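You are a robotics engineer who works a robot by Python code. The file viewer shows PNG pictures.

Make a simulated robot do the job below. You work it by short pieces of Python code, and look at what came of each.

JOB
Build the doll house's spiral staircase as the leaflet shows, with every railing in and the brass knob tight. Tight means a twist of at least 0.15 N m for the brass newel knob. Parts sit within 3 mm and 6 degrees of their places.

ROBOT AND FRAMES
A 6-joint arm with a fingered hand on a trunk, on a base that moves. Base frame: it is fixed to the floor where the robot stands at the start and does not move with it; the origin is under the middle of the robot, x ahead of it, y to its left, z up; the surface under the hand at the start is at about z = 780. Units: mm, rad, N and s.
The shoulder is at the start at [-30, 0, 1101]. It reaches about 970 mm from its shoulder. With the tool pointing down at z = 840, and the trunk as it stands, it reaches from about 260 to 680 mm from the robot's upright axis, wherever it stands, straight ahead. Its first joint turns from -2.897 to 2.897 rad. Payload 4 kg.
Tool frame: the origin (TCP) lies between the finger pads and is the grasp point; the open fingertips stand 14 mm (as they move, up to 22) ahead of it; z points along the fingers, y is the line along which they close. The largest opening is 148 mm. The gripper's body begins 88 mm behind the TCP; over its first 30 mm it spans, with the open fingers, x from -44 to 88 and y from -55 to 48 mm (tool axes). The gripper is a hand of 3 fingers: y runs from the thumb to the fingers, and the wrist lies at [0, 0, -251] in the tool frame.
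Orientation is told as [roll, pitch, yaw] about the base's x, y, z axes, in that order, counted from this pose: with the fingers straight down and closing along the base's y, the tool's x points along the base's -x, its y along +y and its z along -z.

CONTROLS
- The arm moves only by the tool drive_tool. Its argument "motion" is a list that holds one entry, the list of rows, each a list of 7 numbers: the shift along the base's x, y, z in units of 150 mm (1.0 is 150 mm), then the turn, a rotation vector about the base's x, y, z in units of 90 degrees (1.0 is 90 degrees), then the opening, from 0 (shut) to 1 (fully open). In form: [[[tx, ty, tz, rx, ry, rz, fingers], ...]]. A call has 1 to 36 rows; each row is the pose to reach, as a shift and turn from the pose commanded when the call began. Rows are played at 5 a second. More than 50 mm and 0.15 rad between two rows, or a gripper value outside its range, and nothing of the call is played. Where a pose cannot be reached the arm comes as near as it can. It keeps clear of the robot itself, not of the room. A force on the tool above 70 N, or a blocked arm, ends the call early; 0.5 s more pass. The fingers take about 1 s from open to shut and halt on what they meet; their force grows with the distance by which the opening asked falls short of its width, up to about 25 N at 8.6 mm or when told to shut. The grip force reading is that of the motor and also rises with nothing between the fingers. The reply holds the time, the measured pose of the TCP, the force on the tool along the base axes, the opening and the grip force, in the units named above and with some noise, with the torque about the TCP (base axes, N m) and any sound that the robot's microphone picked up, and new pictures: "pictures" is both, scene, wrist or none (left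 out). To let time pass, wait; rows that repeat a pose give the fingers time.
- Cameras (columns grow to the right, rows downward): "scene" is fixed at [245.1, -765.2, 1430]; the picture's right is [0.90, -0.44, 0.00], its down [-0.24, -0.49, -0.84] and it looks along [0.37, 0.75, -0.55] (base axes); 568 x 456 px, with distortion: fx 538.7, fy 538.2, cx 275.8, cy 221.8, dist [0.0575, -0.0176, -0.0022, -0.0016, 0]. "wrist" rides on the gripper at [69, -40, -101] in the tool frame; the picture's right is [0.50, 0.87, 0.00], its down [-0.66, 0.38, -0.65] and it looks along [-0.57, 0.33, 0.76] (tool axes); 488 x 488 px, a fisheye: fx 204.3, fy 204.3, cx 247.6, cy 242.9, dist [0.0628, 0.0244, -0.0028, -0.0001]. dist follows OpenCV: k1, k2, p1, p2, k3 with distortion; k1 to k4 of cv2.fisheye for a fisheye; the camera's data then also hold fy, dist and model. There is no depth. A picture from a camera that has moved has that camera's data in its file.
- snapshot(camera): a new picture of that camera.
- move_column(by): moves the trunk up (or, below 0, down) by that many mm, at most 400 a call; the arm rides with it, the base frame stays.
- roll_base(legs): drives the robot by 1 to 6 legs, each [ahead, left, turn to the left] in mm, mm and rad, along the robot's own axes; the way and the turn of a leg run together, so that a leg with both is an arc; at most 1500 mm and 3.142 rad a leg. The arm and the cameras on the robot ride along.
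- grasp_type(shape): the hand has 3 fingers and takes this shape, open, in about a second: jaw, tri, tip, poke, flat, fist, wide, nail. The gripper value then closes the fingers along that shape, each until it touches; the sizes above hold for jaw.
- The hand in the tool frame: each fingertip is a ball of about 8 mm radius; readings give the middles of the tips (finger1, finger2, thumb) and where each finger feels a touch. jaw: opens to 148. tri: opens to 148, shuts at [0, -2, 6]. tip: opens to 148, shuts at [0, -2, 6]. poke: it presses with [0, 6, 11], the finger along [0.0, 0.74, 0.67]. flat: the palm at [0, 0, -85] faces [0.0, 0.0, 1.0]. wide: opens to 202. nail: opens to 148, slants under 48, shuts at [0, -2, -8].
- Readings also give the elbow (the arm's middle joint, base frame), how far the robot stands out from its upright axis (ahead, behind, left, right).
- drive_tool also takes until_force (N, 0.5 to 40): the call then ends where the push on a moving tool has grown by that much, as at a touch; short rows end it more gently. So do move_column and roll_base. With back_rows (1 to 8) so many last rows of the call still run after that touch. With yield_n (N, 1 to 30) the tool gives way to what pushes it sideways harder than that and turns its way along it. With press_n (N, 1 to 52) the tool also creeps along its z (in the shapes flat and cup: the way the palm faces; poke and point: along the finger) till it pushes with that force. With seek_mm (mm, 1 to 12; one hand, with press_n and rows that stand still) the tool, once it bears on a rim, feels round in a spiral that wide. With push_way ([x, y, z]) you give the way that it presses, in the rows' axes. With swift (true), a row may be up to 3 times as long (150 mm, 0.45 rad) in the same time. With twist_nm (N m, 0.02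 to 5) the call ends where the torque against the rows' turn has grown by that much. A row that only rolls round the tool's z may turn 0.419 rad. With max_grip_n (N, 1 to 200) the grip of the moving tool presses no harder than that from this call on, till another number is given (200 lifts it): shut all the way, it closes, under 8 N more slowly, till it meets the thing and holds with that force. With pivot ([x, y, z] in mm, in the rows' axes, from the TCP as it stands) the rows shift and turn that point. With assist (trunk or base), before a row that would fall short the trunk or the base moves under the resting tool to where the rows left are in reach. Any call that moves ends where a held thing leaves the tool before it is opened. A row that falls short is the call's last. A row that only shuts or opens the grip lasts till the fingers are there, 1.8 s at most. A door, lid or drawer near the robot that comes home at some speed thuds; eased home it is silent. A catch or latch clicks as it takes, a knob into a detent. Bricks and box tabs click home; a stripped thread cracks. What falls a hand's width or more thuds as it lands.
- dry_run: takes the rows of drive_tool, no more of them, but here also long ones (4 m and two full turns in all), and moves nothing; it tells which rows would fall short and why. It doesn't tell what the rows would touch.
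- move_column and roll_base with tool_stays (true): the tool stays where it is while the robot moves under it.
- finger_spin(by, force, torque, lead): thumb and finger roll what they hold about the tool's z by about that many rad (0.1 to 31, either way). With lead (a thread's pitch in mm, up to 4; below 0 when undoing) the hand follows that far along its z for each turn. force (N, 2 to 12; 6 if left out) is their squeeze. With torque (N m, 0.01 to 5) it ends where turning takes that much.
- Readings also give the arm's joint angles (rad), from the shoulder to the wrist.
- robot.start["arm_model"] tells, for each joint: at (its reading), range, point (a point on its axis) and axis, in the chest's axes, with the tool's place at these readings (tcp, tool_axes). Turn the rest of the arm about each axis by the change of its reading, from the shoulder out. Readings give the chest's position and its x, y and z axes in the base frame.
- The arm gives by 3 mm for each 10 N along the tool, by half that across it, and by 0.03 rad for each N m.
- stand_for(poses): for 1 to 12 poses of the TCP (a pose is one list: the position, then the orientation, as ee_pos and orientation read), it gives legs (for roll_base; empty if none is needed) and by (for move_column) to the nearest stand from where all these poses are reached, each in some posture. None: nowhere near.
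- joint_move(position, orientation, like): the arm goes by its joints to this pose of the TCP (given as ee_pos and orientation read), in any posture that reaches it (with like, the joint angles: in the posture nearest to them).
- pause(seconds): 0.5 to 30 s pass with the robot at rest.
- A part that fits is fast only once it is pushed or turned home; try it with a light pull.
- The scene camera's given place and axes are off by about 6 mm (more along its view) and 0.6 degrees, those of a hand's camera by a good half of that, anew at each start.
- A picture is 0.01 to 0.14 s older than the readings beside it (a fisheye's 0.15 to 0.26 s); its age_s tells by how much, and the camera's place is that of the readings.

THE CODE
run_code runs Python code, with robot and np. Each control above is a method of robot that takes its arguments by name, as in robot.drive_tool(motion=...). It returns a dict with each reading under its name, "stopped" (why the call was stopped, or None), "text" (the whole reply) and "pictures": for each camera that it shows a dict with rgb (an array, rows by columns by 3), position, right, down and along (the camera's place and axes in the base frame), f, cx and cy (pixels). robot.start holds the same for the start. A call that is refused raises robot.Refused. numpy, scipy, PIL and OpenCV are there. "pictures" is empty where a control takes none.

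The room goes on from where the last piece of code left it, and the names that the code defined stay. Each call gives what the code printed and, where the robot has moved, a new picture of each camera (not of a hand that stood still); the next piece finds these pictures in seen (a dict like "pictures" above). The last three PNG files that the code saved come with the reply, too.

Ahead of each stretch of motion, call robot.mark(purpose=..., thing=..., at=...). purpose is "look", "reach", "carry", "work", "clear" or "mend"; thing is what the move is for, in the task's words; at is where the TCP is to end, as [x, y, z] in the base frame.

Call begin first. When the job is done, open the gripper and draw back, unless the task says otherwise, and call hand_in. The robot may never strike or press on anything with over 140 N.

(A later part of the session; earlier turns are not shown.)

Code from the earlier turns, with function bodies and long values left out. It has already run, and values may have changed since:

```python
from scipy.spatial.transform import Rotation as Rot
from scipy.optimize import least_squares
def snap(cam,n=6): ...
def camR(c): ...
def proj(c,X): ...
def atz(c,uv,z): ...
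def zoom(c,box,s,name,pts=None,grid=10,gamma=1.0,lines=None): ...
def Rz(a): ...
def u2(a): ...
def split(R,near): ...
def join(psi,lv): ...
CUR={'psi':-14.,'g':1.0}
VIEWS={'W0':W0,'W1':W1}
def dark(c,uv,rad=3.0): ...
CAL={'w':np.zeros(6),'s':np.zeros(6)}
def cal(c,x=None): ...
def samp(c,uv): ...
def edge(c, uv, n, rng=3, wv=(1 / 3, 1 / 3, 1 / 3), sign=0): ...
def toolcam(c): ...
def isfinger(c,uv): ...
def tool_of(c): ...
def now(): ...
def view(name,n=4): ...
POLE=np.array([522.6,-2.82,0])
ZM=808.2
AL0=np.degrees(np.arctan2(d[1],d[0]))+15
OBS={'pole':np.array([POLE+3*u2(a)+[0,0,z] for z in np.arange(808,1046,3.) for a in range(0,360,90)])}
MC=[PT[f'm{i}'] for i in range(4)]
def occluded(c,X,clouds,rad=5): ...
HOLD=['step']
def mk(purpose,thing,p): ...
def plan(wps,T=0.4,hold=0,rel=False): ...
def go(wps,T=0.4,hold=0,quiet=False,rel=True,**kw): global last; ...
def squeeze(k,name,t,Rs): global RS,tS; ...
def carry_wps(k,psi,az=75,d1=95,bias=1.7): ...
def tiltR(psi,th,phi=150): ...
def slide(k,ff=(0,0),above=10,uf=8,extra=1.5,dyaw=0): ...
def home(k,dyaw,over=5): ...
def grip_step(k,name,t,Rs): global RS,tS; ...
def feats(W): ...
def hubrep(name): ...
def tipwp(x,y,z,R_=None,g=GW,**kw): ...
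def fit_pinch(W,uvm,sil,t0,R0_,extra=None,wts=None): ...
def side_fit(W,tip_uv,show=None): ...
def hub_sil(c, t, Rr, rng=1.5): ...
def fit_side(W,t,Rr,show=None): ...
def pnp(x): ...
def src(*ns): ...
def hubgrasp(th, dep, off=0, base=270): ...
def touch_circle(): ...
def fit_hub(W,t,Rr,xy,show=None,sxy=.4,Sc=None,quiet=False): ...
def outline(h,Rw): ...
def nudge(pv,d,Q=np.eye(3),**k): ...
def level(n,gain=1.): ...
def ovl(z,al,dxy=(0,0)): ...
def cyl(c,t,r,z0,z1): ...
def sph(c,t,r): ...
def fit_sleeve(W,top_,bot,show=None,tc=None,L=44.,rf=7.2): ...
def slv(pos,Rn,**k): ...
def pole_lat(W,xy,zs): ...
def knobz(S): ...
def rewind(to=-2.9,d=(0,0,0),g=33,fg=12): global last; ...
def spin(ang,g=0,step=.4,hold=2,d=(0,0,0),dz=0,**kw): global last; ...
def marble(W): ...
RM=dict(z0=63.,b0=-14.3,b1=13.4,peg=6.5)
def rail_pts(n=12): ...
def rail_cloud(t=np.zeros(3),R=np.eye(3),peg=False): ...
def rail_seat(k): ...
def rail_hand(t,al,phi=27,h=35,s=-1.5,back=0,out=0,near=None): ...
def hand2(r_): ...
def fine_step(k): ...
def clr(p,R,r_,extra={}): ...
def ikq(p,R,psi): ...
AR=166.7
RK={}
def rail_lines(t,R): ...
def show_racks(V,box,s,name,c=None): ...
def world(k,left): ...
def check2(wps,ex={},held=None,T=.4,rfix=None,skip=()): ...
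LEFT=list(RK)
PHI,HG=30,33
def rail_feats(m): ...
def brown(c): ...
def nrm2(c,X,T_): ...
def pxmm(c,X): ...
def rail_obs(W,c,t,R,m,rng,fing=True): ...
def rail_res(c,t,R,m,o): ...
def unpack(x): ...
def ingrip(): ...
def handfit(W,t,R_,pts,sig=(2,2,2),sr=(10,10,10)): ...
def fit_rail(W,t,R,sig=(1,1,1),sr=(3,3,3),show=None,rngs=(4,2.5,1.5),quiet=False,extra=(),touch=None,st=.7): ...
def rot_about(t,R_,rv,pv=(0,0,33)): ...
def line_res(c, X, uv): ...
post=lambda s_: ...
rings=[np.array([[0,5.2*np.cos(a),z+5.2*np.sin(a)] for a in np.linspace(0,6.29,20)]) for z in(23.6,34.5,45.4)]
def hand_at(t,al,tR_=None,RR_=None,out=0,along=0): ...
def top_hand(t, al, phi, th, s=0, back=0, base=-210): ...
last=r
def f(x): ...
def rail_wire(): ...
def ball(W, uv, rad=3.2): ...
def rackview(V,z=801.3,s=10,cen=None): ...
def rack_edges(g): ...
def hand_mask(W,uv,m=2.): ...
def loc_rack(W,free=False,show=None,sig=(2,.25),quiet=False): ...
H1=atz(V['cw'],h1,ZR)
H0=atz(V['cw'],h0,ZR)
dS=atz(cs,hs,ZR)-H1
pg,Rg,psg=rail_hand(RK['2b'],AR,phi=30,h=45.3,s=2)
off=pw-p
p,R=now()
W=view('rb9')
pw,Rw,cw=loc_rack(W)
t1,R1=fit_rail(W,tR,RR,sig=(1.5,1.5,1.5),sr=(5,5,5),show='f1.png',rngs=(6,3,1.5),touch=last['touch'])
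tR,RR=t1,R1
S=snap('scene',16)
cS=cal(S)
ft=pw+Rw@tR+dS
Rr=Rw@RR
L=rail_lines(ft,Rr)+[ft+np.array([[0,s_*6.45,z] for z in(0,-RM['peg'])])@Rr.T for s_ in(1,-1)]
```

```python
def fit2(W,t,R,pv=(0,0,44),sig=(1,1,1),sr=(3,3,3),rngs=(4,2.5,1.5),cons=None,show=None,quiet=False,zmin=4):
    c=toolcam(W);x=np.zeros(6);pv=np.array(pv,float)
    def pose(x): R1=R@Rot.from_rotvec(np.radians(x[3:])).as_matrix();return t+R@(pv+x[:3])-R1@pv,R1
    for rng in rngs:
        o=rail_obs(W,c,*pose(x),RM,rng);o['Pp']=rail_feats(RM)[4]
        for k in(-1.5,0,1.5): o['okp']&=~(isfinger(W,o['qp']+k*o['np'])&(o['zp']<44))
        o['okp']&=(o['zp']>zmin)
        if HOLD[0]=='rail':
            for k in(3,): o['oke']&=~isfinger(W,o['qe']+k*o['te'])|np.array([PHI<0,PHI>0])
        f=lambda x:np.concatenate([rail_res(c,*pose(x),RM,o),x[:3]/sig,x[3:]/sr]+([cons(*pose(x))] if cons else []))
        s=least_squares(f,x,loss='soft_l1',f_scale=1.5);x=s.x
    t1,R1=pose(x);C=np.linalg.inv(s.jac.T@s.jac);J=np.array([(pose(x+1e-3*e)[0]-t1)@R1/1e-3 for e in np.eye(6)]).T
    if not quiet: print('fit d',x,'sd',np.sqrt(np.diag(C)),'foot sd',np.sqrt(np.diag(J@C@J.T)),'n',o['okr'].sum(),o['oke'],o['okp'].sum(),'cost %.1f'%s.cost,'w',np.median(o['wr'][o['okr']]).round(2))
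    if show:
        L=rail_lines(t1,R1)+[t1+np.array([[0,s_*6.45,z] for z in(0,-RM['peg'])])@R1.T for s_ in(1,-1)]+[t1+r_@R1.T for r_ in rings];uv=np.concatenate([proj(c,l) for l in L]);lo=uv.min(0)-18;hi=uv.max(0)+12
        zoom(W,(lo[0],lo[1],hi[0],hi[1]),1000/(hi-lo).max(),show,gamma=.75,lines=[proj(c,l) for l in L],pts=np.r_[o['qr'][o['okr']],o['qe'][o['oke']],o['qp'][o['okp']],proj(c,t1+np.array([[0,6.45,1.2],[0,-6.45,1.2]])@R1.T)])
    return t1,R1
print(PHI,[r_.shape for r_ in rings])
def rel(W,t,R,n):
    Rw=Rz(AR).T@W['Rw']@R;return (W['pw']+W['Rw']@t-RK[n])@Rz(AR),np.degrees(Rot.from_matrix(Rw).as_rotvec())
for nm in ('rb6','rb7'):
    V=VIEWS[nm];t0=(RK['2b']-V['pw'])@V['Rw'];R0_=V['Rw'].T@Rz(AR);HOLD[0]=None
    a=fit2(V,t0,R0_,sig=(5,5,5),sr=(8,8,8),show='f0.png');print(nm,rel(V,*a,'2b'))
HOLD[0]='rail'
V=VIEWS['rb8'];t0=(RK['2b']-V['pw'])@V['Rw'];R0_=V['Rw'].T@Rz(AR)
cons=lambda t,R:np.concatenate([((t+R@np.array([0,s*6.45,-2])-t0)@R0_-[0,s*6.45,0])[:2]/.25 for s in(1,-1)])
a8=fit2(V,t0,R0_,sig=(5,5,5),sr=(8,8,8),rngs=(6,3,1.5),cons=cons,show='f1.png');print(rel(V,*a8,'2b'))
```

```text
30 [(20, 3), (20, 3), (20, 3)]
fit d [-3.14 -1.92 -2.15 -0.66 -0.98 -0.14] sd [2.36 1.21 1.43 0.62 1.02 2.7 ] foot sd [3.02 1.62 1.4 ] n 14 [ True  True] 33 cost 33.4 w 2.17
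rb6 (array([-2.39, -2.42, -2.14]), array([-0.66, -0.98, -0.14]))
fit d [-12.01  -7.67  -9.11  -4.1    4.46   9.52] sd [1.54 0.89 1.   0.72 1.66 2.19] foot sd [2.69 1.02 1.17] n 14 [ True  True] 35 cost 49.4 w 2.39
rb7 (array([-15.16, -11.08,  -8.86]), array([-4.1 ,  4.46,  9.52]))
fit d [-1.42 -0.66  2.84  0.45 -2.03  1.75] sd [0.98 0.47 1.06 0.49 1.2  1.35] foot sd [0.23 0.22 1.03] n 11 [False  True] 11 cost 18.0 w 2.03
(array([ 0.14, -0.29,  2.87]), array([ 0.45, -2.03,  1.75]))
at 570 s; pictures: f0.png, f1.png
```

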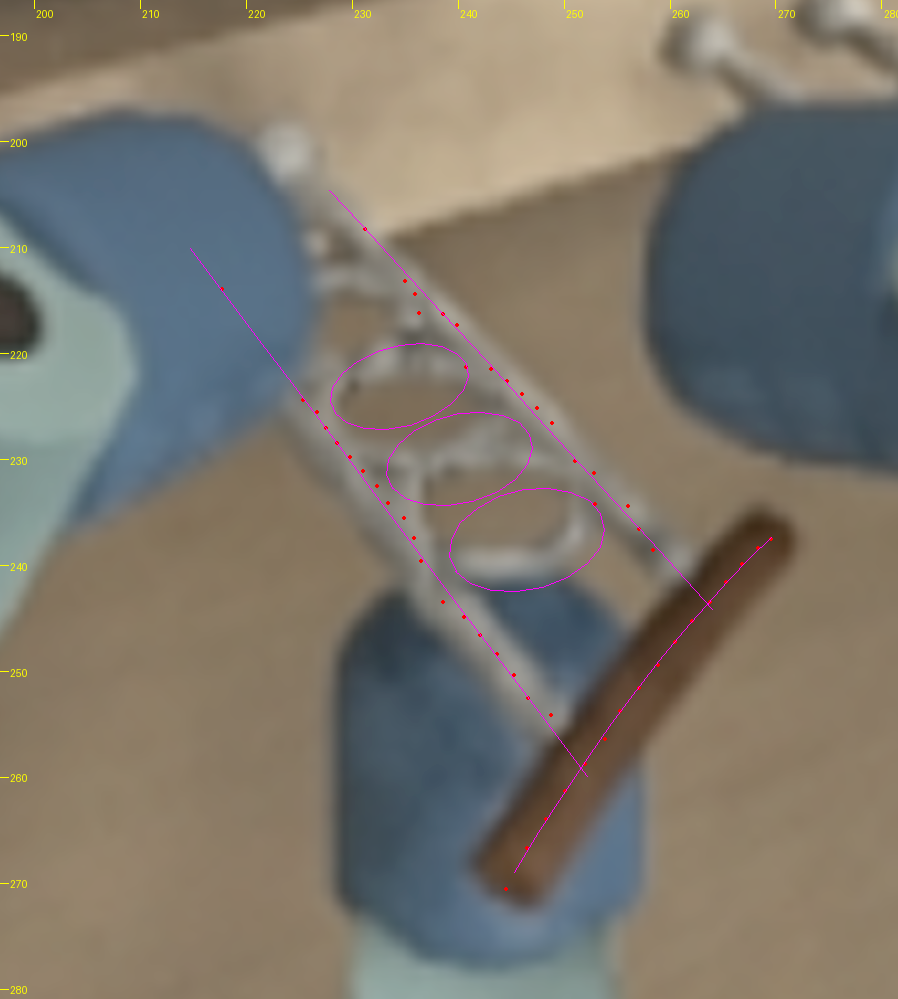

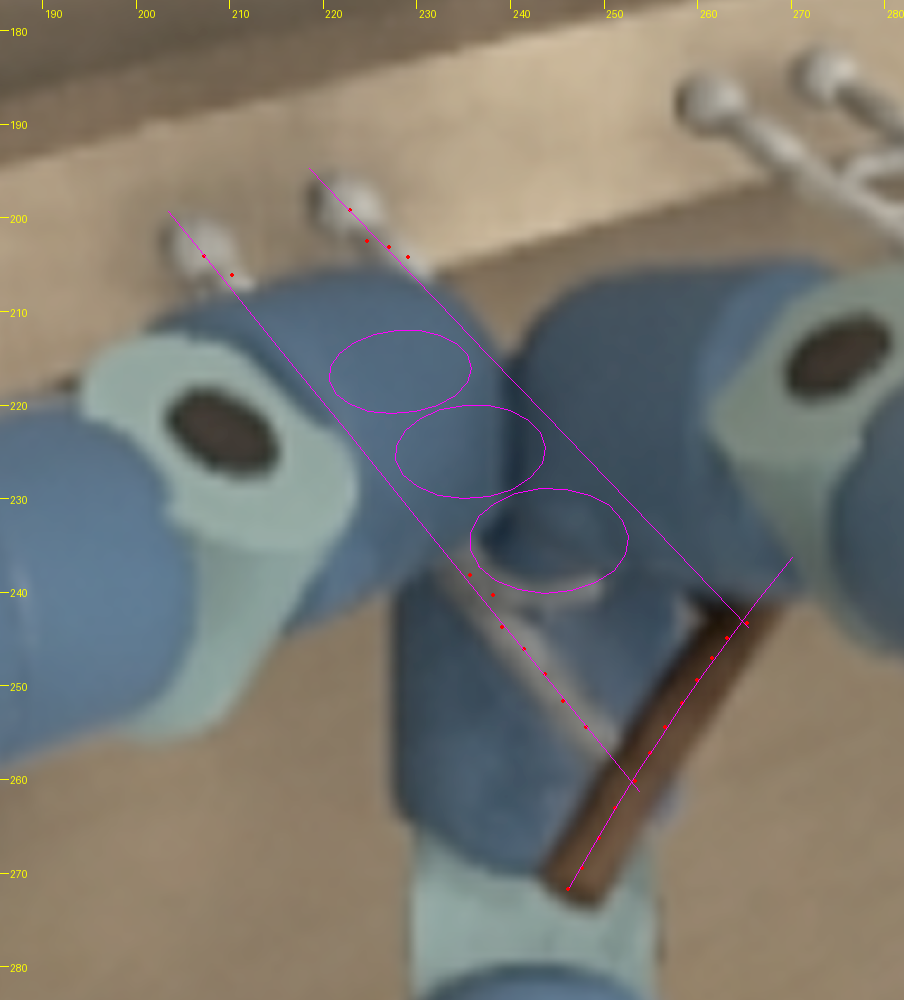

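```python
def collar(W,c,X,ax,rng=2.5,rad=2.35,fing=True):
    uv=proj(c,X[None])[0];v=X-c['position'];v/=np.linalg.norm(v);e1=np.cross(v,ax);e1/=np.linalg.norm(e1);e2=np.cross(v,e1)
    th=np.radians(np.r_[np.arange(-50,51,12.5),np.arange(130,231,12.5)]);D=proj(c,X+rad*(np.cos(th)[:,None]*e1+np.sin(th)[:,None]*e2))-uv;N=D/np.linalg.norm(D,axis=1)[:,None]
    g=np.arange(-rng,rng+.01,.125);G=np.stack(np.meshgrid(g,g),-1).reshape(-1,2)
    Q=uv+G[:,None,:]+D[None]
    a=samp(W,Q+.8*N);b=samp(W,Q-.8*N);d=a-b;lum=d.mean(-1,keepdims=True)
    sc=np.sqrt(np.sqrt((lum[...,0])**2+6*((d-lum)**2).sum(-1)))
    inn=samp(W,uv+G[:,None,:]+.45*D[None]).mean(1);neu=np.exp(-((inn[:,0]/(inn[:,2]+2)-1.12)/.3)**2)
    s=sc.mean(1)*neu;m=s.max();w=np.clip(s-.93*m,0,None)*(np.linalg.norm(G-G[s.argmax()],axis=1)<1.2)
    return uv+(w[:,None]*G).sum(0)/w.sum(),m
for nm in('rb7','rb8','rb9'):
    V=VIEWS[nm];c=V['cw']
    for n in('2a','1a','1b','1c'):
        o=[]
        for s in(1,-1):
            X=RK[n]+Rz(AR)@np.array([0,s*6.45,1.2]);q,m=collar(V,c,X,np.array([0,0,1.]));o.append(np.r_[q-proj(c,X[None])[0],m])
        print(nm,n,np.round(o,2).tolist())
for nm,a in(('rb8',a8),('rb9',(tR,RR))):
    V=VIEWS[nm];c=toolcam(V);P=[collar(V,c,a[0]+a[1]@np.array([0,s*6.45,1.2]),a[1][:,2],3) for s in(1,-1)];print(P)
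    zoom(V,(190,185,240,215),20,nm+'.png',pts=[q for q,_ in P],gamma=.9)
```

```text
rb7 2a [[1.11, -0.67, 5.62], [1.86, 0.34, 5.93]]
rb7 1a [[-1.29, -0.09, 5.35], [-1.14, -0.39, 5.9]]
rb7 1b [[0.71, -0.81, 5.06], [-1.23, -1.24, 6.8]]
rb7 1c [[0.34, -0.91, 5.41], [0.41, -0.85, 5.6]]
rb8 2a [[0.96, -0.52, 5.92], [1.03, -0.53, 6.01]]
rb8 1a [[1.4, -0.65, 5.17], [-1.08, -0.45, 5.69]]
rb8 1b [[0.24, -0.82, 5.08], [0.41, -1.26, 6.19]]
rb8 1c [[0.2, -1.19, 5.08], [-0.48, -0.68, 5.3]]
rb9 2a [[1.03, -0.05, 5.62], [0.83, -0.85, 6.03]]
rb9 1a [[-1.12, 0.04, 5.33], [-0.88, -0.2, 5.83]]
rb9 1b [[-1.31, -0.47, 5.05], [-1.19, -1.52, 6.21]]
rb9 1c [[0.33, -1.41, 5.34], [0.03, -1.01, 5.82]]
[(array([207.24, 203.02]), np.float32(6.010889)), (array([223.02, 198.42]), np.float32(5.7903805))]
[(array([205.35, 205.38]), np.float32(6.0607114)), (array([221.74, 201.59]), np.float32(6.733316))]
at 570 s; pictures: rb8.png, rb9.png
```

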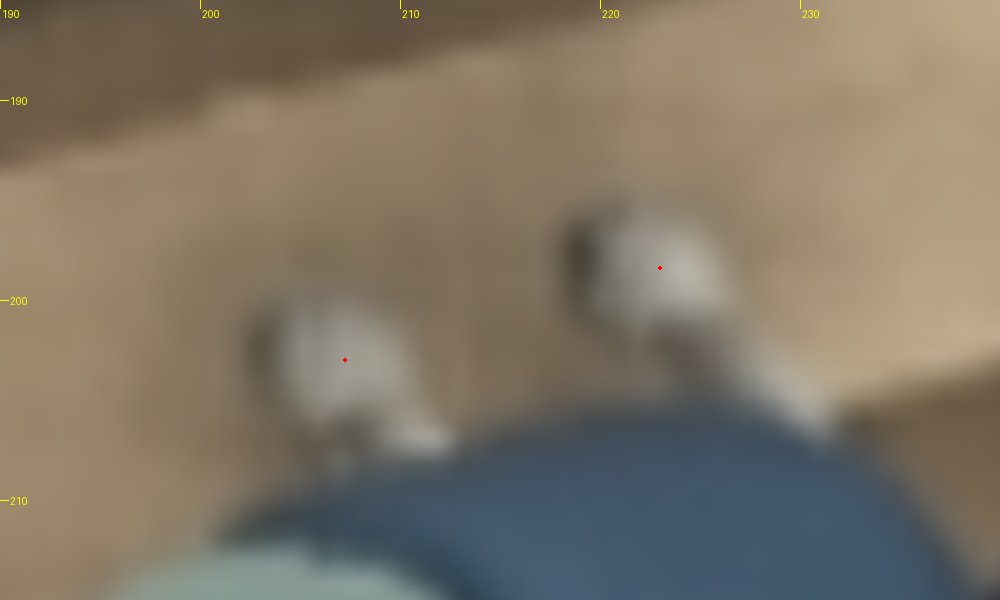

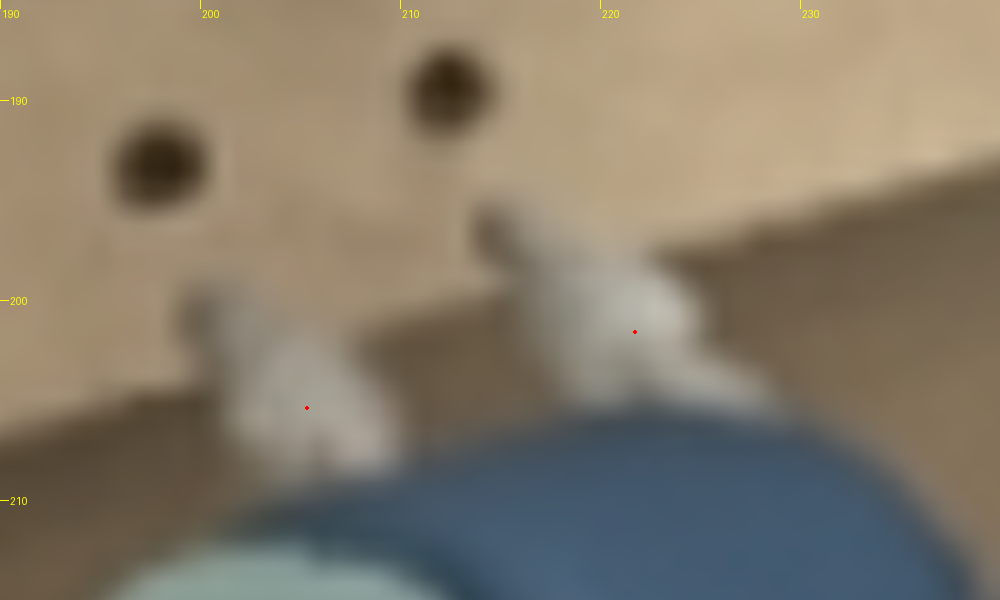

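```python
def chroma(W):
    f=W['f32'];return f[...,2]/(f[...,0]+3)
def show_ch(W,box,s,name,lo=.6,hi=1.05,**k):
    a=np.clip((chroma(W)-lo)/(hi-lo),0,1)*255;d=dict(rgb=np.repeat(a[...,None],3,2).astype(np.uint8));return zoom(d,box,s,name,**k)
V=view('rb9b',12)
for k in('pw','Rw','cw'):V[k]=VIEWS['rb9'][k]
c=V['cw']
show_ch(V,(190,170,290,225),11,'a.png',pts=proj(c,np.array([RK['2a']+Rz(AR)@np.array([0,s*6.45,1.2]) for s in(1,-1)])))
zoom(V,(190,170,290,225),11,'b.png')
```

```text
at 570 s; pictures: a.png, b.png
```

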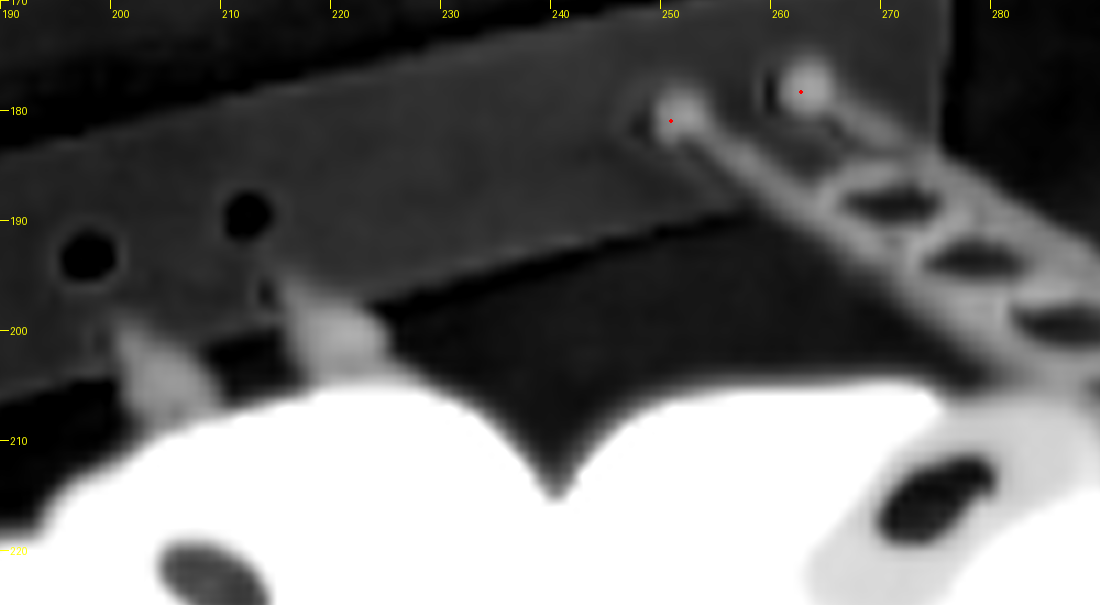

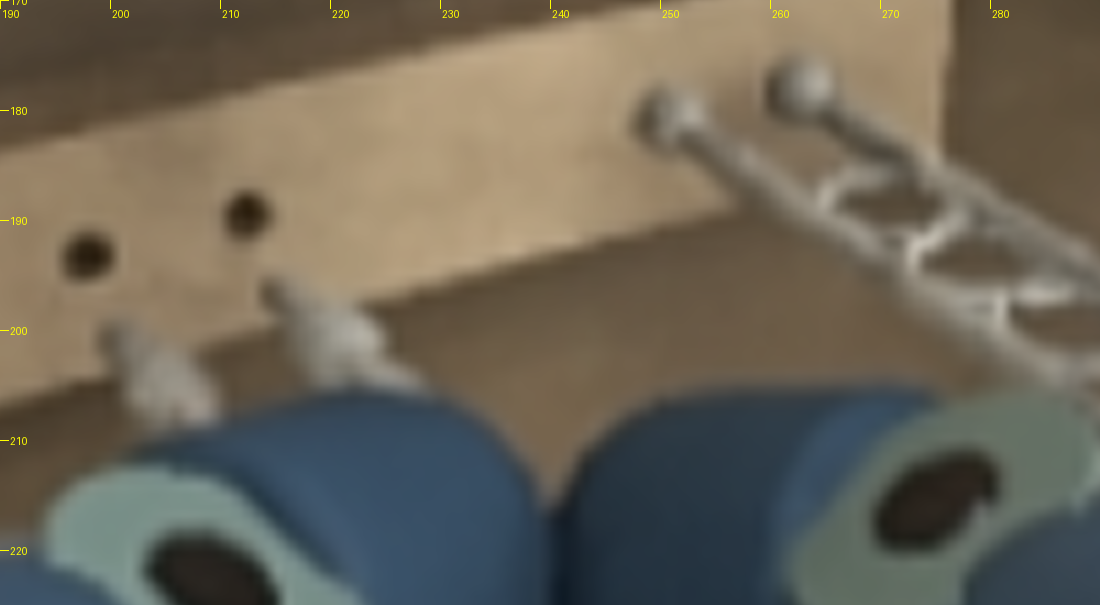

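```python
CO=np.array([[0,6.45,1.2],[0,-6.45,1.2]]);PT=np.array([[0,6.45,-5.8],[0,-6.45,-5.8]])
def pcons(V,X,uv,sd=.35):
    c=toolcam(V);return lambda t,R:((proj(c,t+X@R.T)-np.array(uv))/sd).ravel()
V=VIEWS['rb8'];t0=(RK['2b']-V['pw'])@V['Rw'];R0_=V['Rw'].T@Rz(AR)
pc=pcons(V,CO,[(206.3,202.8),(222.2,198.2)])
a8=fit2(V,t0,R0_,sig=(5,5,5),sr=(8,8,8),rngs=(6,3,1.5),cons=lambda t,R:np.r_[cons(t,R),pc(t,R)],zmin=40);print(rel(V,*a8,'2b'))
V=VIEWS['rb9b'];pc=pcons(V,CO,[(205,205),(220.8,201)])
a9=fit2(V,*a8,sig=(.5,.7,.7),sr=(5,5,5),rngs=(4,2.5,1.5),cons=pc,zmin=40,show='f1.png');print(rel(V,*a9,'2b'))
tR,RR=a9;ingrip()
ft=V['pw']+V['Rw']@tR+dS;Rr=V['Rw']@RR
L=rail_lines(ft,Rr)+[ft+np.array([[0,s_*6.45,z] for z in(0,-RM['peg'])])@Rr.T for s_ in(1,-1)]
zoom(S,(272,300,312,340),25,'s2.png',grid=10,gamma=.8,lines=[proj(cS,l) for l in L],pts=proj(cS,np.r_[np.array([H0+dS,H1+dS]),ft+CO@Rr.T]))
print(proj(toolcam(V),tR+PT@RR.T))
```

```text
fit d [-2.94 -1.29  1.23  1.38 -3.98 -0.57] sd [0.52 0.26 0.53 0.27 0.56 1.17] foot sd [0.23 0.19 0.49] n 12 [False  True] 7 cost 13.9 w 2.06
(array([ 0.11, -0.25,  1.35]), array([ 1.38, -3.98, -0.57]))
fit d [ 0.15 -0.12  0.1   1.63  2.04 -1.11] sd [0.42 0.24 0.35 0.23 0.36 1.31] foot sd [0.32 0.29 0.35] n 11 [False  True] 6 cost 9.2 w 2.03
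(array([-1.48,  0.72, 17.62]), array([ 3.04, -1.99, -1.6 ]))
  tips [[10.1, -3.7, 48.8], [-3.7, 1.7, 44.2], [9.9, 8.3, 39.3]] touch [[3.8, -4.2, 47.7], [1.5, 1.6, 44.5], [3.7, 8.0, 41.3]]
  foot [ 553.   -199.71  818.01] yaw 165.1 lean out -2.0 along -3.0
[[201.92 201.05]
 [216.72 196.92]]
at 570 s; pictures: f1.png, s2.png
```

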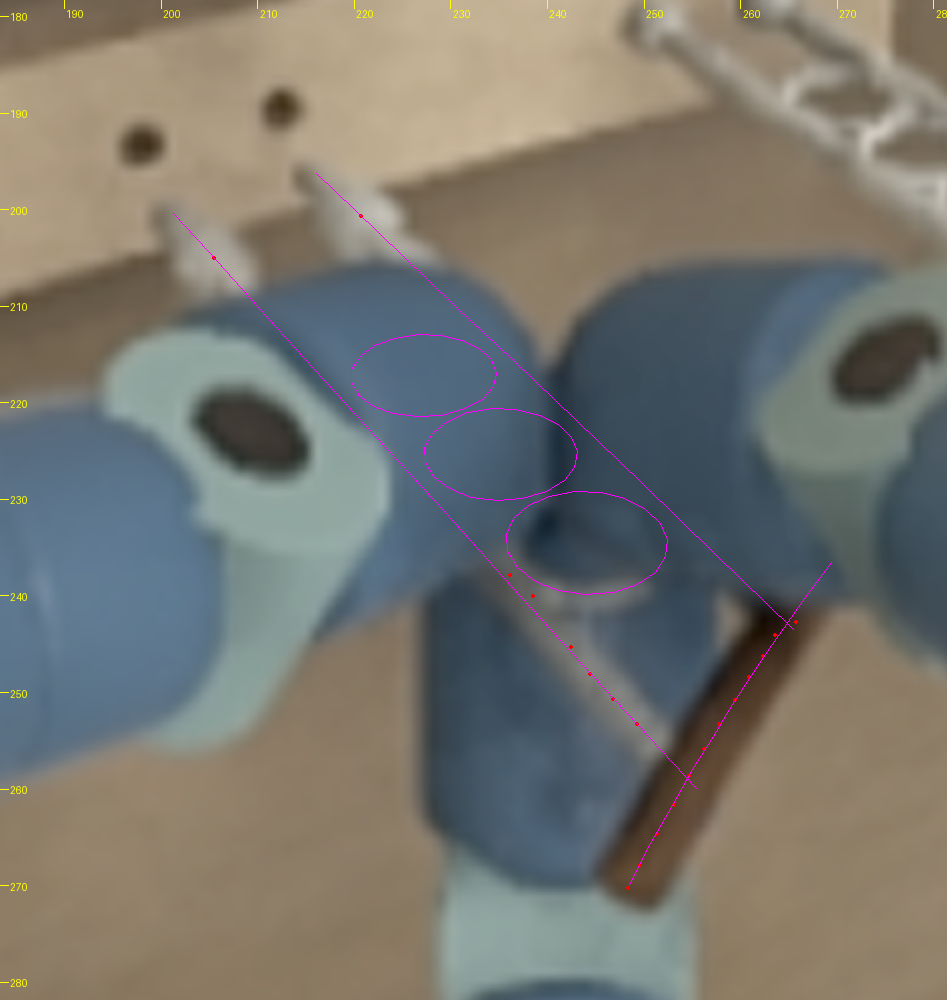

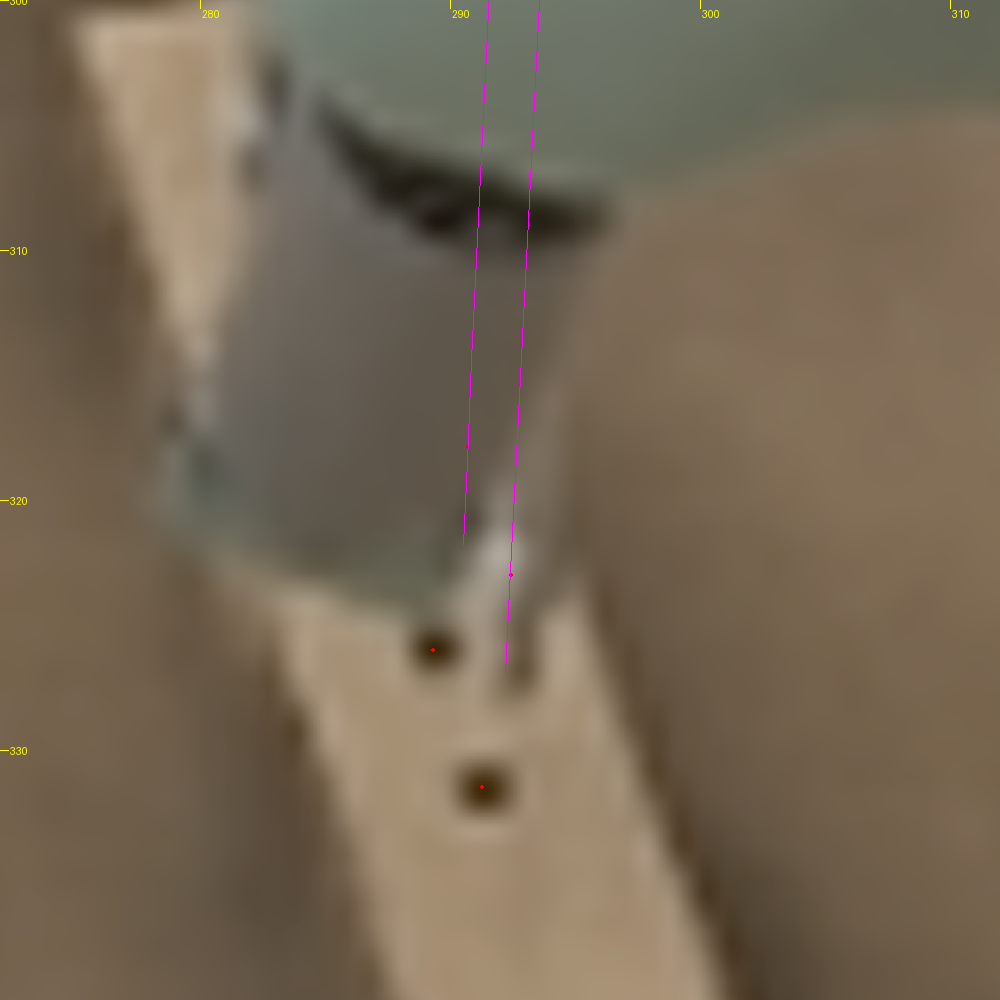

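```python
RM['peg']=8.3
GRIP0=(tR.copy(),RR.copy(),a8)
def held_cloud(): return tR+rail_cloud(peg=True)@RR.T
def cyl(r,az,z): return POLE+r*u2(az)+[0,0,z]
def psi_of(R,al): return split(R,al-210 if al<290 else al-570)[0]
k=0;t,al=rail_seat(k);p1,R1=hand_at(t,al);ps1=psi_of(R1,al);print(t,al,p1,ps1,split(R1,ps1))
ex=world(k,LEFT)
for dz in(0,14,30):
    print(dz,clr(p1+[0,0,dz]-2.6*u2(al),R1,8,ex))
p,R=now()
wps=[dict(p=p+[-3,-3,62],v=150),dict(p=[470,-150,965],v=220),dict(p=[410,-55,965],v=220),dict(p=p1+[-30,12,70],R=R1,psi=ps1,v=200),dict(p=p1+[-2,3,34],v=120),dict(p=p1+[0,0,15],v=50)]
Rm=lambda f:join(CUR['psi']+(ps1-CUR['psi'])*f,split(R,CUR['psi'])[1]*(1-f)+f*split(R1,ps1)[1])
wps[1].update(R=Rm(.3),psi=-57);wps[2].update(R=Rm(.68),psi=-75)
check2(wps,ex,held=held_cloud(),rfix=8,skip=('rails',));print(OBS.keys())
rows,_=plan(wps,.4,0,True);print(robot.dry_run(motion=[rows])['text'])
```

```text
[495.43  46.41 827.4 ] 118.89350923601525 [489.99  48.91 875.35] -88.9396898556945 (np.float64(-88.9396898556945), array([ 0.27, -0.51,  0.  ]))
0 {}
14 {}
30 {}
rows 16 {'s1': (3.6, 12.8, 177), 's0': (4.5, 15.0, 177)} J5 0.55..1.84 J6min 0.45 J7 -2.17..-1.78 J4min 1.26 err 0.0 maxdq 0.22
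dict_keys(['s0', 'leaflet', 's1', 's2', 's3', 's4', 's5', 's6', 's7', 's8', 'pegs', 's9', 'sleeve', 'sknob'])
every row is in reach
fingertips at the last pose, as now bent (base frame): [[495.0, 56.0, 891.0], [497.0, 41.0, 888.0], [484.0, 50.0, 883.0]]
at 570 s; pictures: scene, wrist
```

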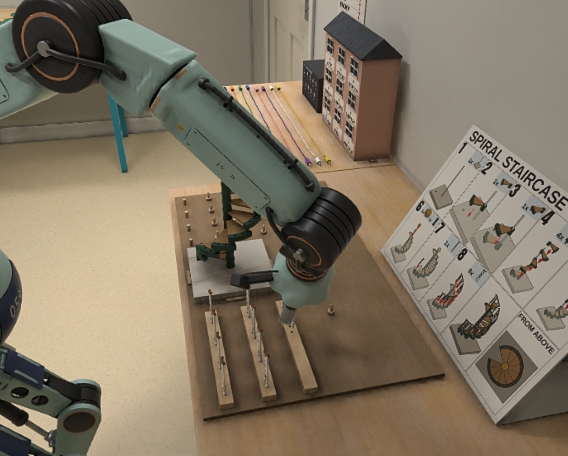

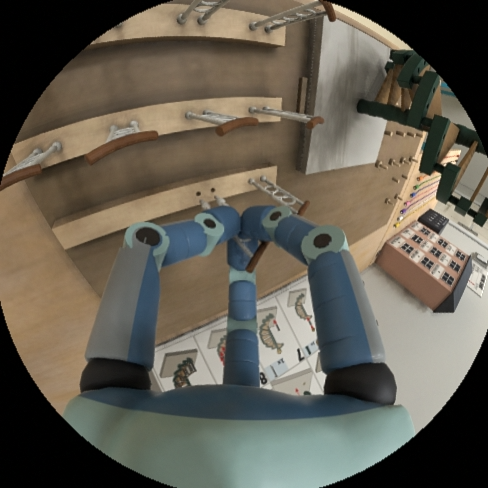

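```python
wps[3]['p']=p1+[-22,16,72];wps[4]['p']=p1+[0,0,38]-3*u2(al+90)+2*u2(al);wps[5]['p']=p1+[0,0,14]-1*u2(al+90)
check2(wps,ex,held=held_cloud(),rfix=8)
mk('carry','railing',p1)
r=go(wps,hold=3)
W=view('k0a',8);S=snap('scene',8)
c=cal(W);hs=np.array([t+Rz(al)@[0,s*6.45,0] for s in(1,-1)])
zoom(W,(0,0,488,488),2,'w.png',grid=50)
zoom(W,(165,160,285,280),8.5,'w2.png',gamma=.75,pts=np.r_[proj(c,hs),proj(toolcam(W),tR+CO@RR.T)])
```

```text
rows 17 {'s1': (4.4, 16.0, 180), 'sleeve': (11.9, 14.1, 30), 's0': (3.5, 16.0, 202)} J5 0.55..1.84 J6min 0.44 J7 -2.17..-1.76 J4min 1.26 err 0.0 maxdq 0.22
t:574.5 | force:[-0.4, -1.2, -1.1] | torque:[-0.03, -0.03, -0.01] | grip_width:10.6 | gripper_force:5.8 | fingertips:[[6.0, 2.9, 3.9], [-6.7, 4.7, 3.9], [0.5, -10.1, 4.6]] | joint angles:[0.133, 0.297, 0.0, 2.419, 1.855, 0.459, -2.18] {'mean force': [0.22, -0.15, -0.16], 'touch': [[4.9, 5.5, 3.7], [-2.1, 0.9, 4.1], [-3.3, -6.2, 3.6]], "joints allow a turn about the tool's z of": [5.061, -0.873]}
  at [491.49  49.65 889.25] psi -89.1 miss [ 0.63  0.25 -0.1 ] fk-cmd [ 0.92  0.81 -0.56] rows 20
at 575 s; pictures: scene, wrist, w.png, w2.png
```

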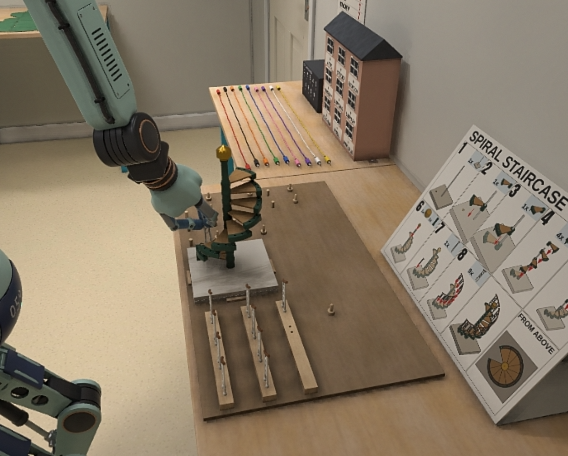

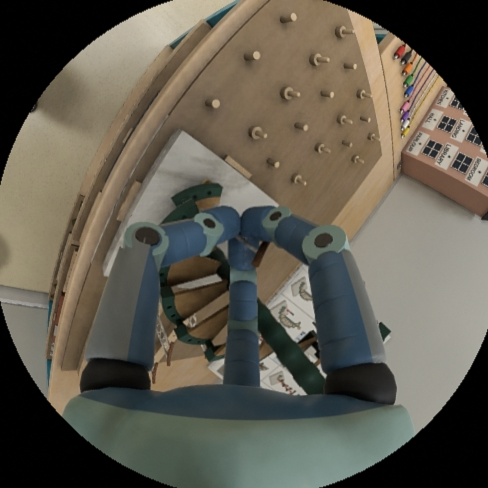

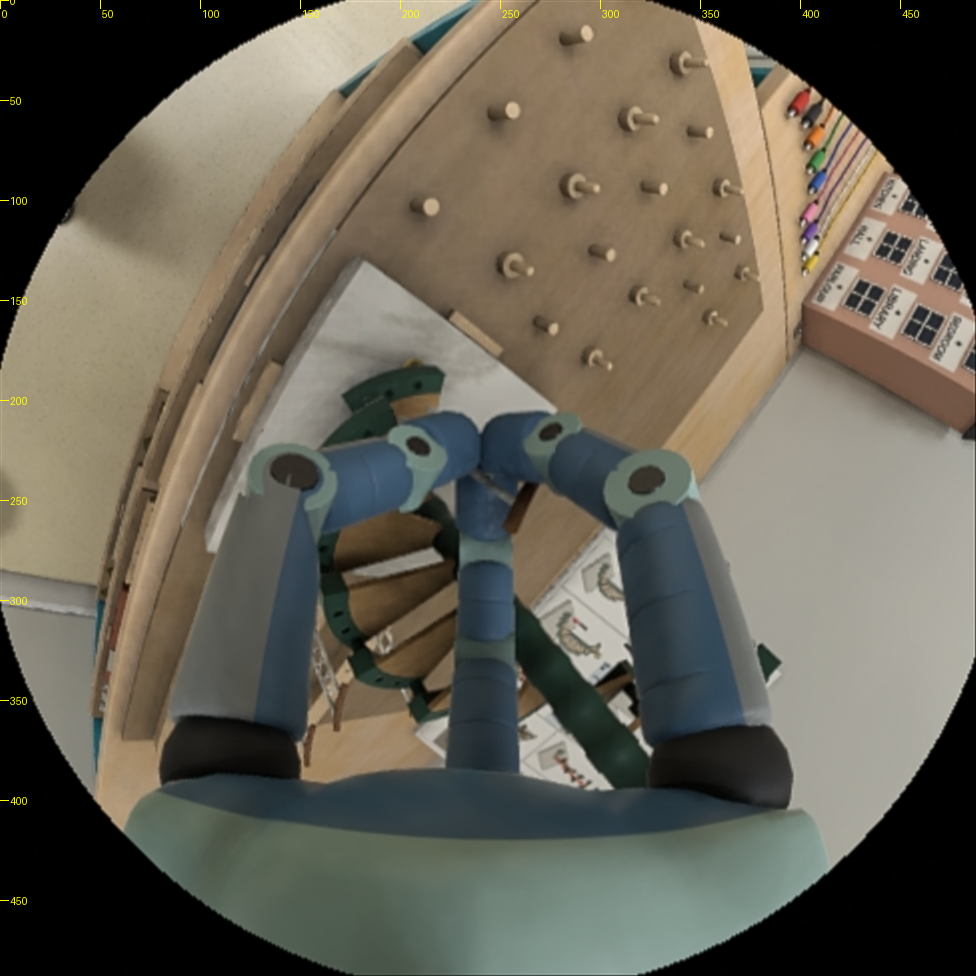

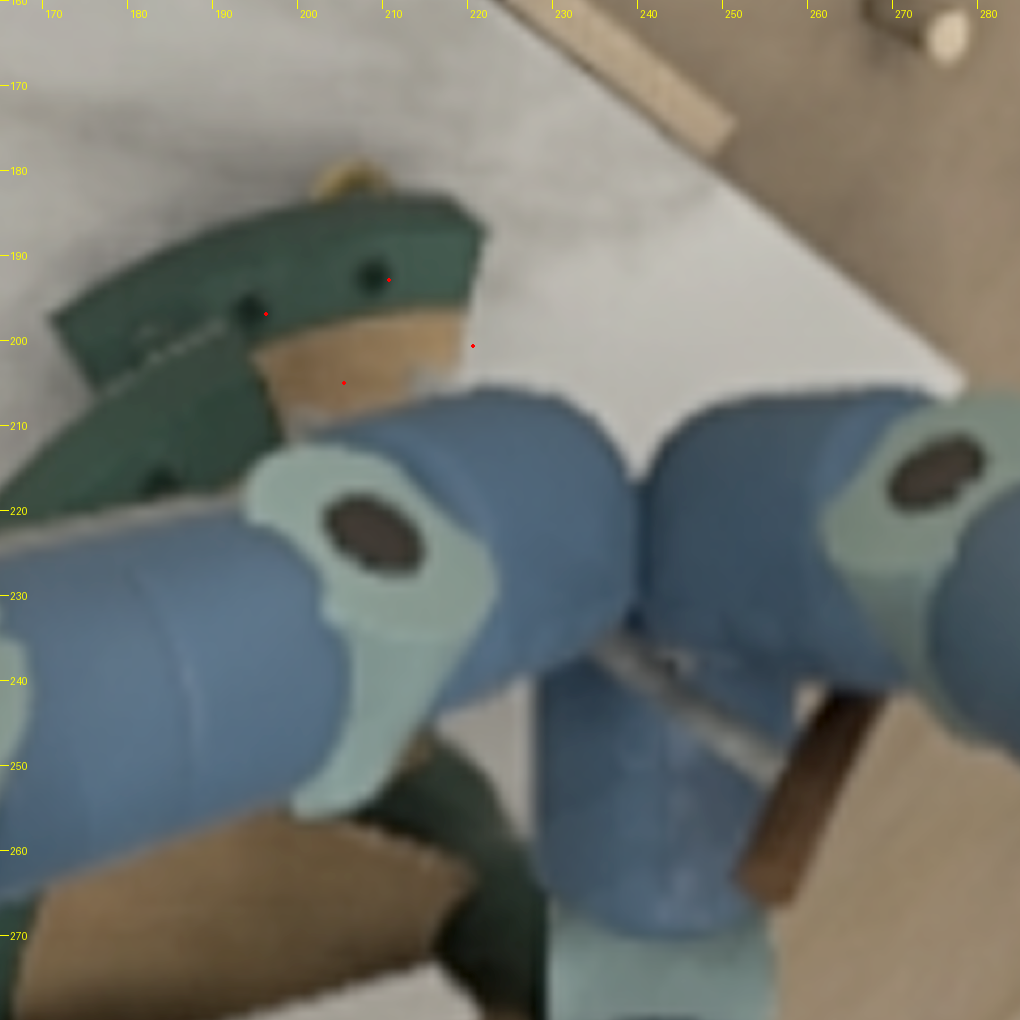

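```python
W=view('k0b',12);S=snap('scene',16);cS=cal(S)
pc=pcons(W,np.array([[0,6.45,-7],[0,-6.45,-7]]),[(201,209.6),(215.6,205.2)],.6)
R_i=RR@Rot.from_rotvec(np.radians([8,8,0])).as_matrix();t_i=tR+RR@[0,0,44]-R_i@[0,0,44]
b=fit2(W,t_i,R_i,sig=(1,1.5,1.5),sr=(10,10,10),rngs=(5,2.5,1.5),cons=pc,zmin=40,show='f1.png')
tR,RR=b;ingrip()
p,R=now();ft=p+R@tR+[.9,-.8,-1.2];Rr=R@RR
L=rail_lines(ft,Rr)+[ft+np.array([[0,s_*6.45,z] for z in(0,-RM['peg'])])@Rr.T for s_ in(1,-1)]
zoom(S,(185,200,245,260),17,'s2.png',gamma=.8,lines=[proj(cS,l) for l in L])
zoom(S,(185,200,245,260),17,'s3.png',gamma=.7)
```

```text
fit d [-0.21 -1.64  0.33 -4.47  0.46  0.2 ] sd [0.73 0.63 0.77 0.34 0.57 1.53] foot sd [0.53 0.54 0.82] n 8 [False  True] 3 cost 2.0 w 2.04
  tips [[8.3, -1.2, 48.8], [-3.3, 2.4, 44.6], [10.8, 9.6, 40.1]] touch [[6.0, -2.5, 49.7], [2.6, 3.2, 44.5], [5.4, 8.9, 41.2]]
  foot [499.21  40.62 842.02] yaw 119.5 lean out 8.6 along -3.7
at 575 s; pictures: f1.png, s2.png, s3.png
```

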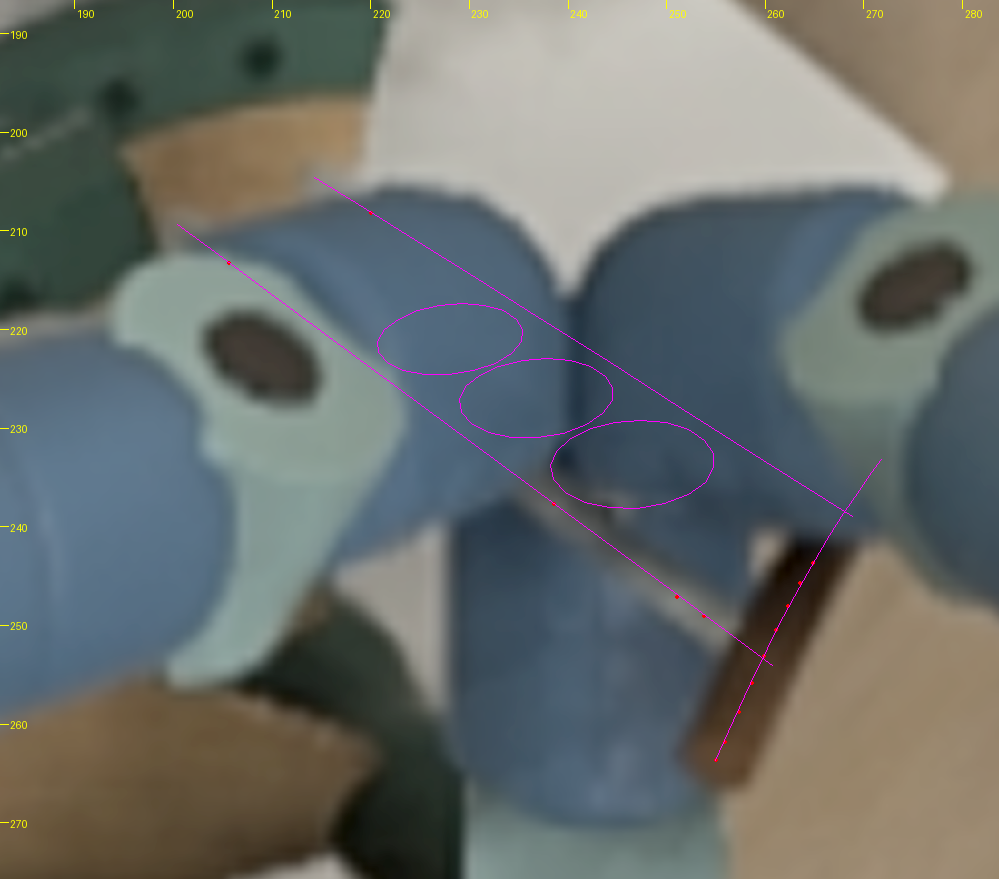

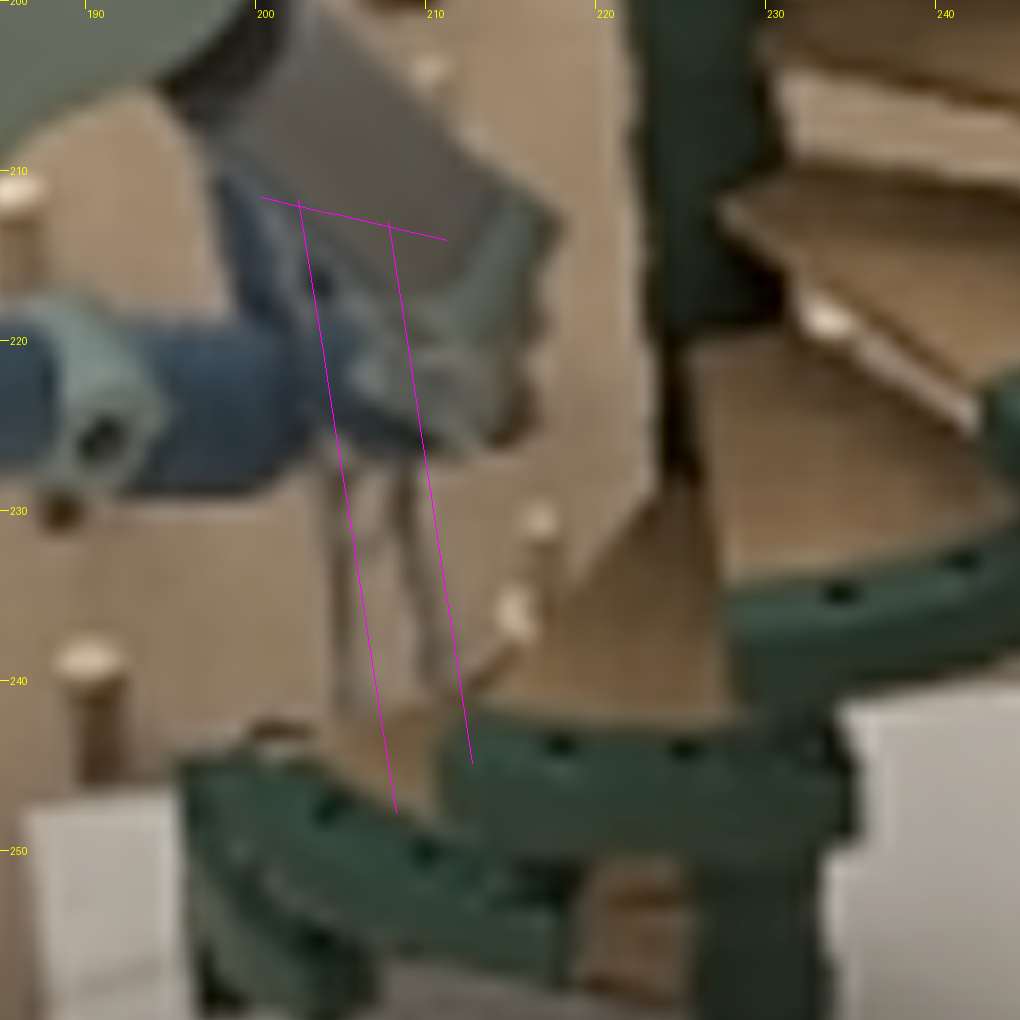

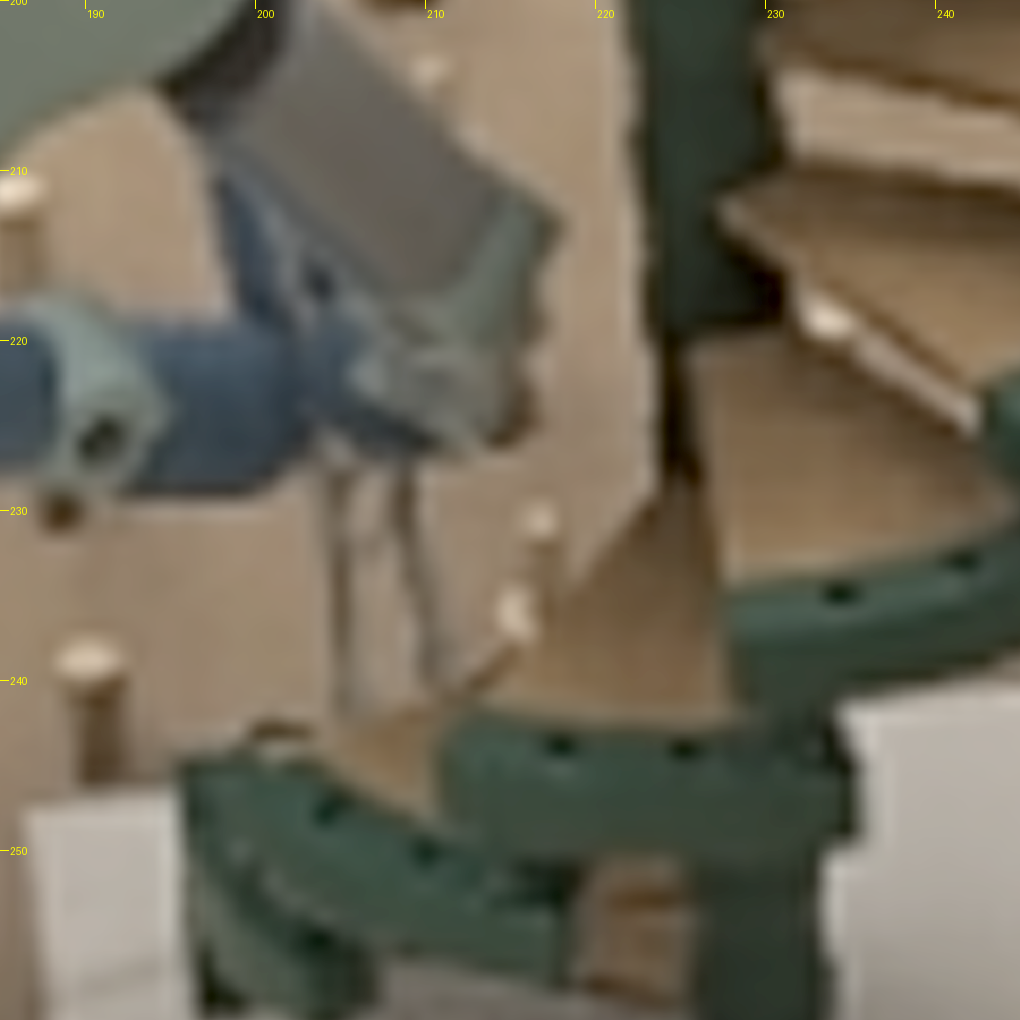

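```python
print(MC,POLE,ZM)
PLACED=[]
def hole3(k,d=0): return np.array([POLE+56.6*u2(AL0+30*k+a+d)+[0,0,ZM+18*(k+1)] for a in(4,-9)])
def loc_st(W,sig=(2,.25),show=None,quiet=False):
    x=np.zeros(6);p,R=tool_of(W);S_=hand2(9);hs_=[p+S_[:54,:3]@R.T];cl=[v for k,v in OBS.items() if k[0]=='s']+[rail_cloud(rail_seat(j)[0],Rz(rail_seat(j)[1])) for j in PLACED]
    E_=[];Tn=[]
    for i in range(4):
        a,b=MC[i],MC[(i+1)%4]
        for t in np.linspace(.03,.97,36): E_.append(a+(b-a)*t);Tn.append((b-a)/np.linalg.norm(b-a))
    E_=np.array(E_);Tn=np.array(Tn);c=cal(W);okE=~occluded(c,E_,cl,6)&~occluded(c,E_,hs_,14)
    for rng in(4,2,1.3):
        c=cal(W,CAL['w']+x);uv,n=nrm2(c,E_,Tn);n*=np.sign(((uv-proj(c,E_+.01*(POLE+[0,0,ZM]-E_)))*n).sum(1))[:,None]
        o,s_=edge(W,uv,n,rng,(0,0,1),-1);q=uv+o[:,None]*n;ok=okE&(s_>14)&~hand_mask(W,q)
        f=lambda x:np.r_[((proj(cal(W,CAL['w']+x),E_)-q)*n).sum(1)*ok/.45,x/np.repeat(sig,3)]
        s=least_squares(f,x,loss='soft_l1');x=s.x
    c1=cal(W,CAL['w']+x);c0=cal(W);Q=camR(c1).T@camR(c0);pw=c1['position']+Q@(p-c0['position']);Rw=Q@R;C=np.linalg.inv(s.jac.T@s.jac)
    if not quiet: print('  stair fix: tcp',pw,'minus fk',pw-p,'rot',x[3:6],'n',ok.reshape(4,-1).sum(1),'rms %.2f'%(.45*np.sqrt((s.fun[:len(ok)][ok]**2).mean())),'sd',np.sqrt(np.diag(C))[:3])
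    if show: zoom(W,(60,90,360,390),3.4,show,pts=np.r_[proj(c1,E_)[ok],proj(c1,np.concatenate([hole3(k) for k in range(10)]))],gamma=.7,grid=50)
    W['pw'],W['Rw'],W['cw']=pw,Rw,c1;return pw,Rw,c1
pw,Rw,cw=loc_st(W,show='w.png')
def polar(X): d=X-POLE;return np.array([np.hypot(d[0],d[1]),np.degrees(np.arctan2(d[1],d[0]))%360])
for k_ in range(5):
    for X in hole3(k_):
        uv=proj(cw,X[None])[0]
        if hand_mask(W,uv[None])[0]: continue
        q=dark(W,uv,3.2);Y=atz(cw,q,X[2]);Y=np.ravel(Y);print(k_,q,q-uv,polar(Y)-[0,AL0+30*k_])
```

```text
[array([431.52, -59.03, 808.21]), array([578.88, -93.99, 808.09]), array([613.55,  53.7 , 808.19]), array([466.65,  88.24, 808.17])] [522.6   -2.82   0.  ] 808.2
  stair fix: tcp [492.11  50.65 889.43] minus fk [0.62 1.   0.18] rot [-0.07 -0.07 -0.05] n [ 0  0 33 21] rms 0.16 sd [0.91 1.21 1.71]
0 [194.44 196.76] [-0.06 -0.51] [57.07  3.95]
0 [208.81 192.67] [-0.03 -0.65] [57.21 -8.95]
1 [183.86 216.77] [ 0.25 -1.75] [57.74 -9.93]
2 [161.18 274.34] [-0.34 -1.8 ] [57.16  2.13]
3 [172.81 315.23] [-0.27 -1.88] [55.89  1.31]
3 [168.89 306.85] [-0.09 -2.04] [ 56.35 -11.56]
4 [198.66 341.6 ] [-1.35 -1.35] [54.85  0.26]
4 [189.35 339.85] [-1.54 -1.77] [ 55.43 -13.37]
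at 575 s; pictures: w.png
```

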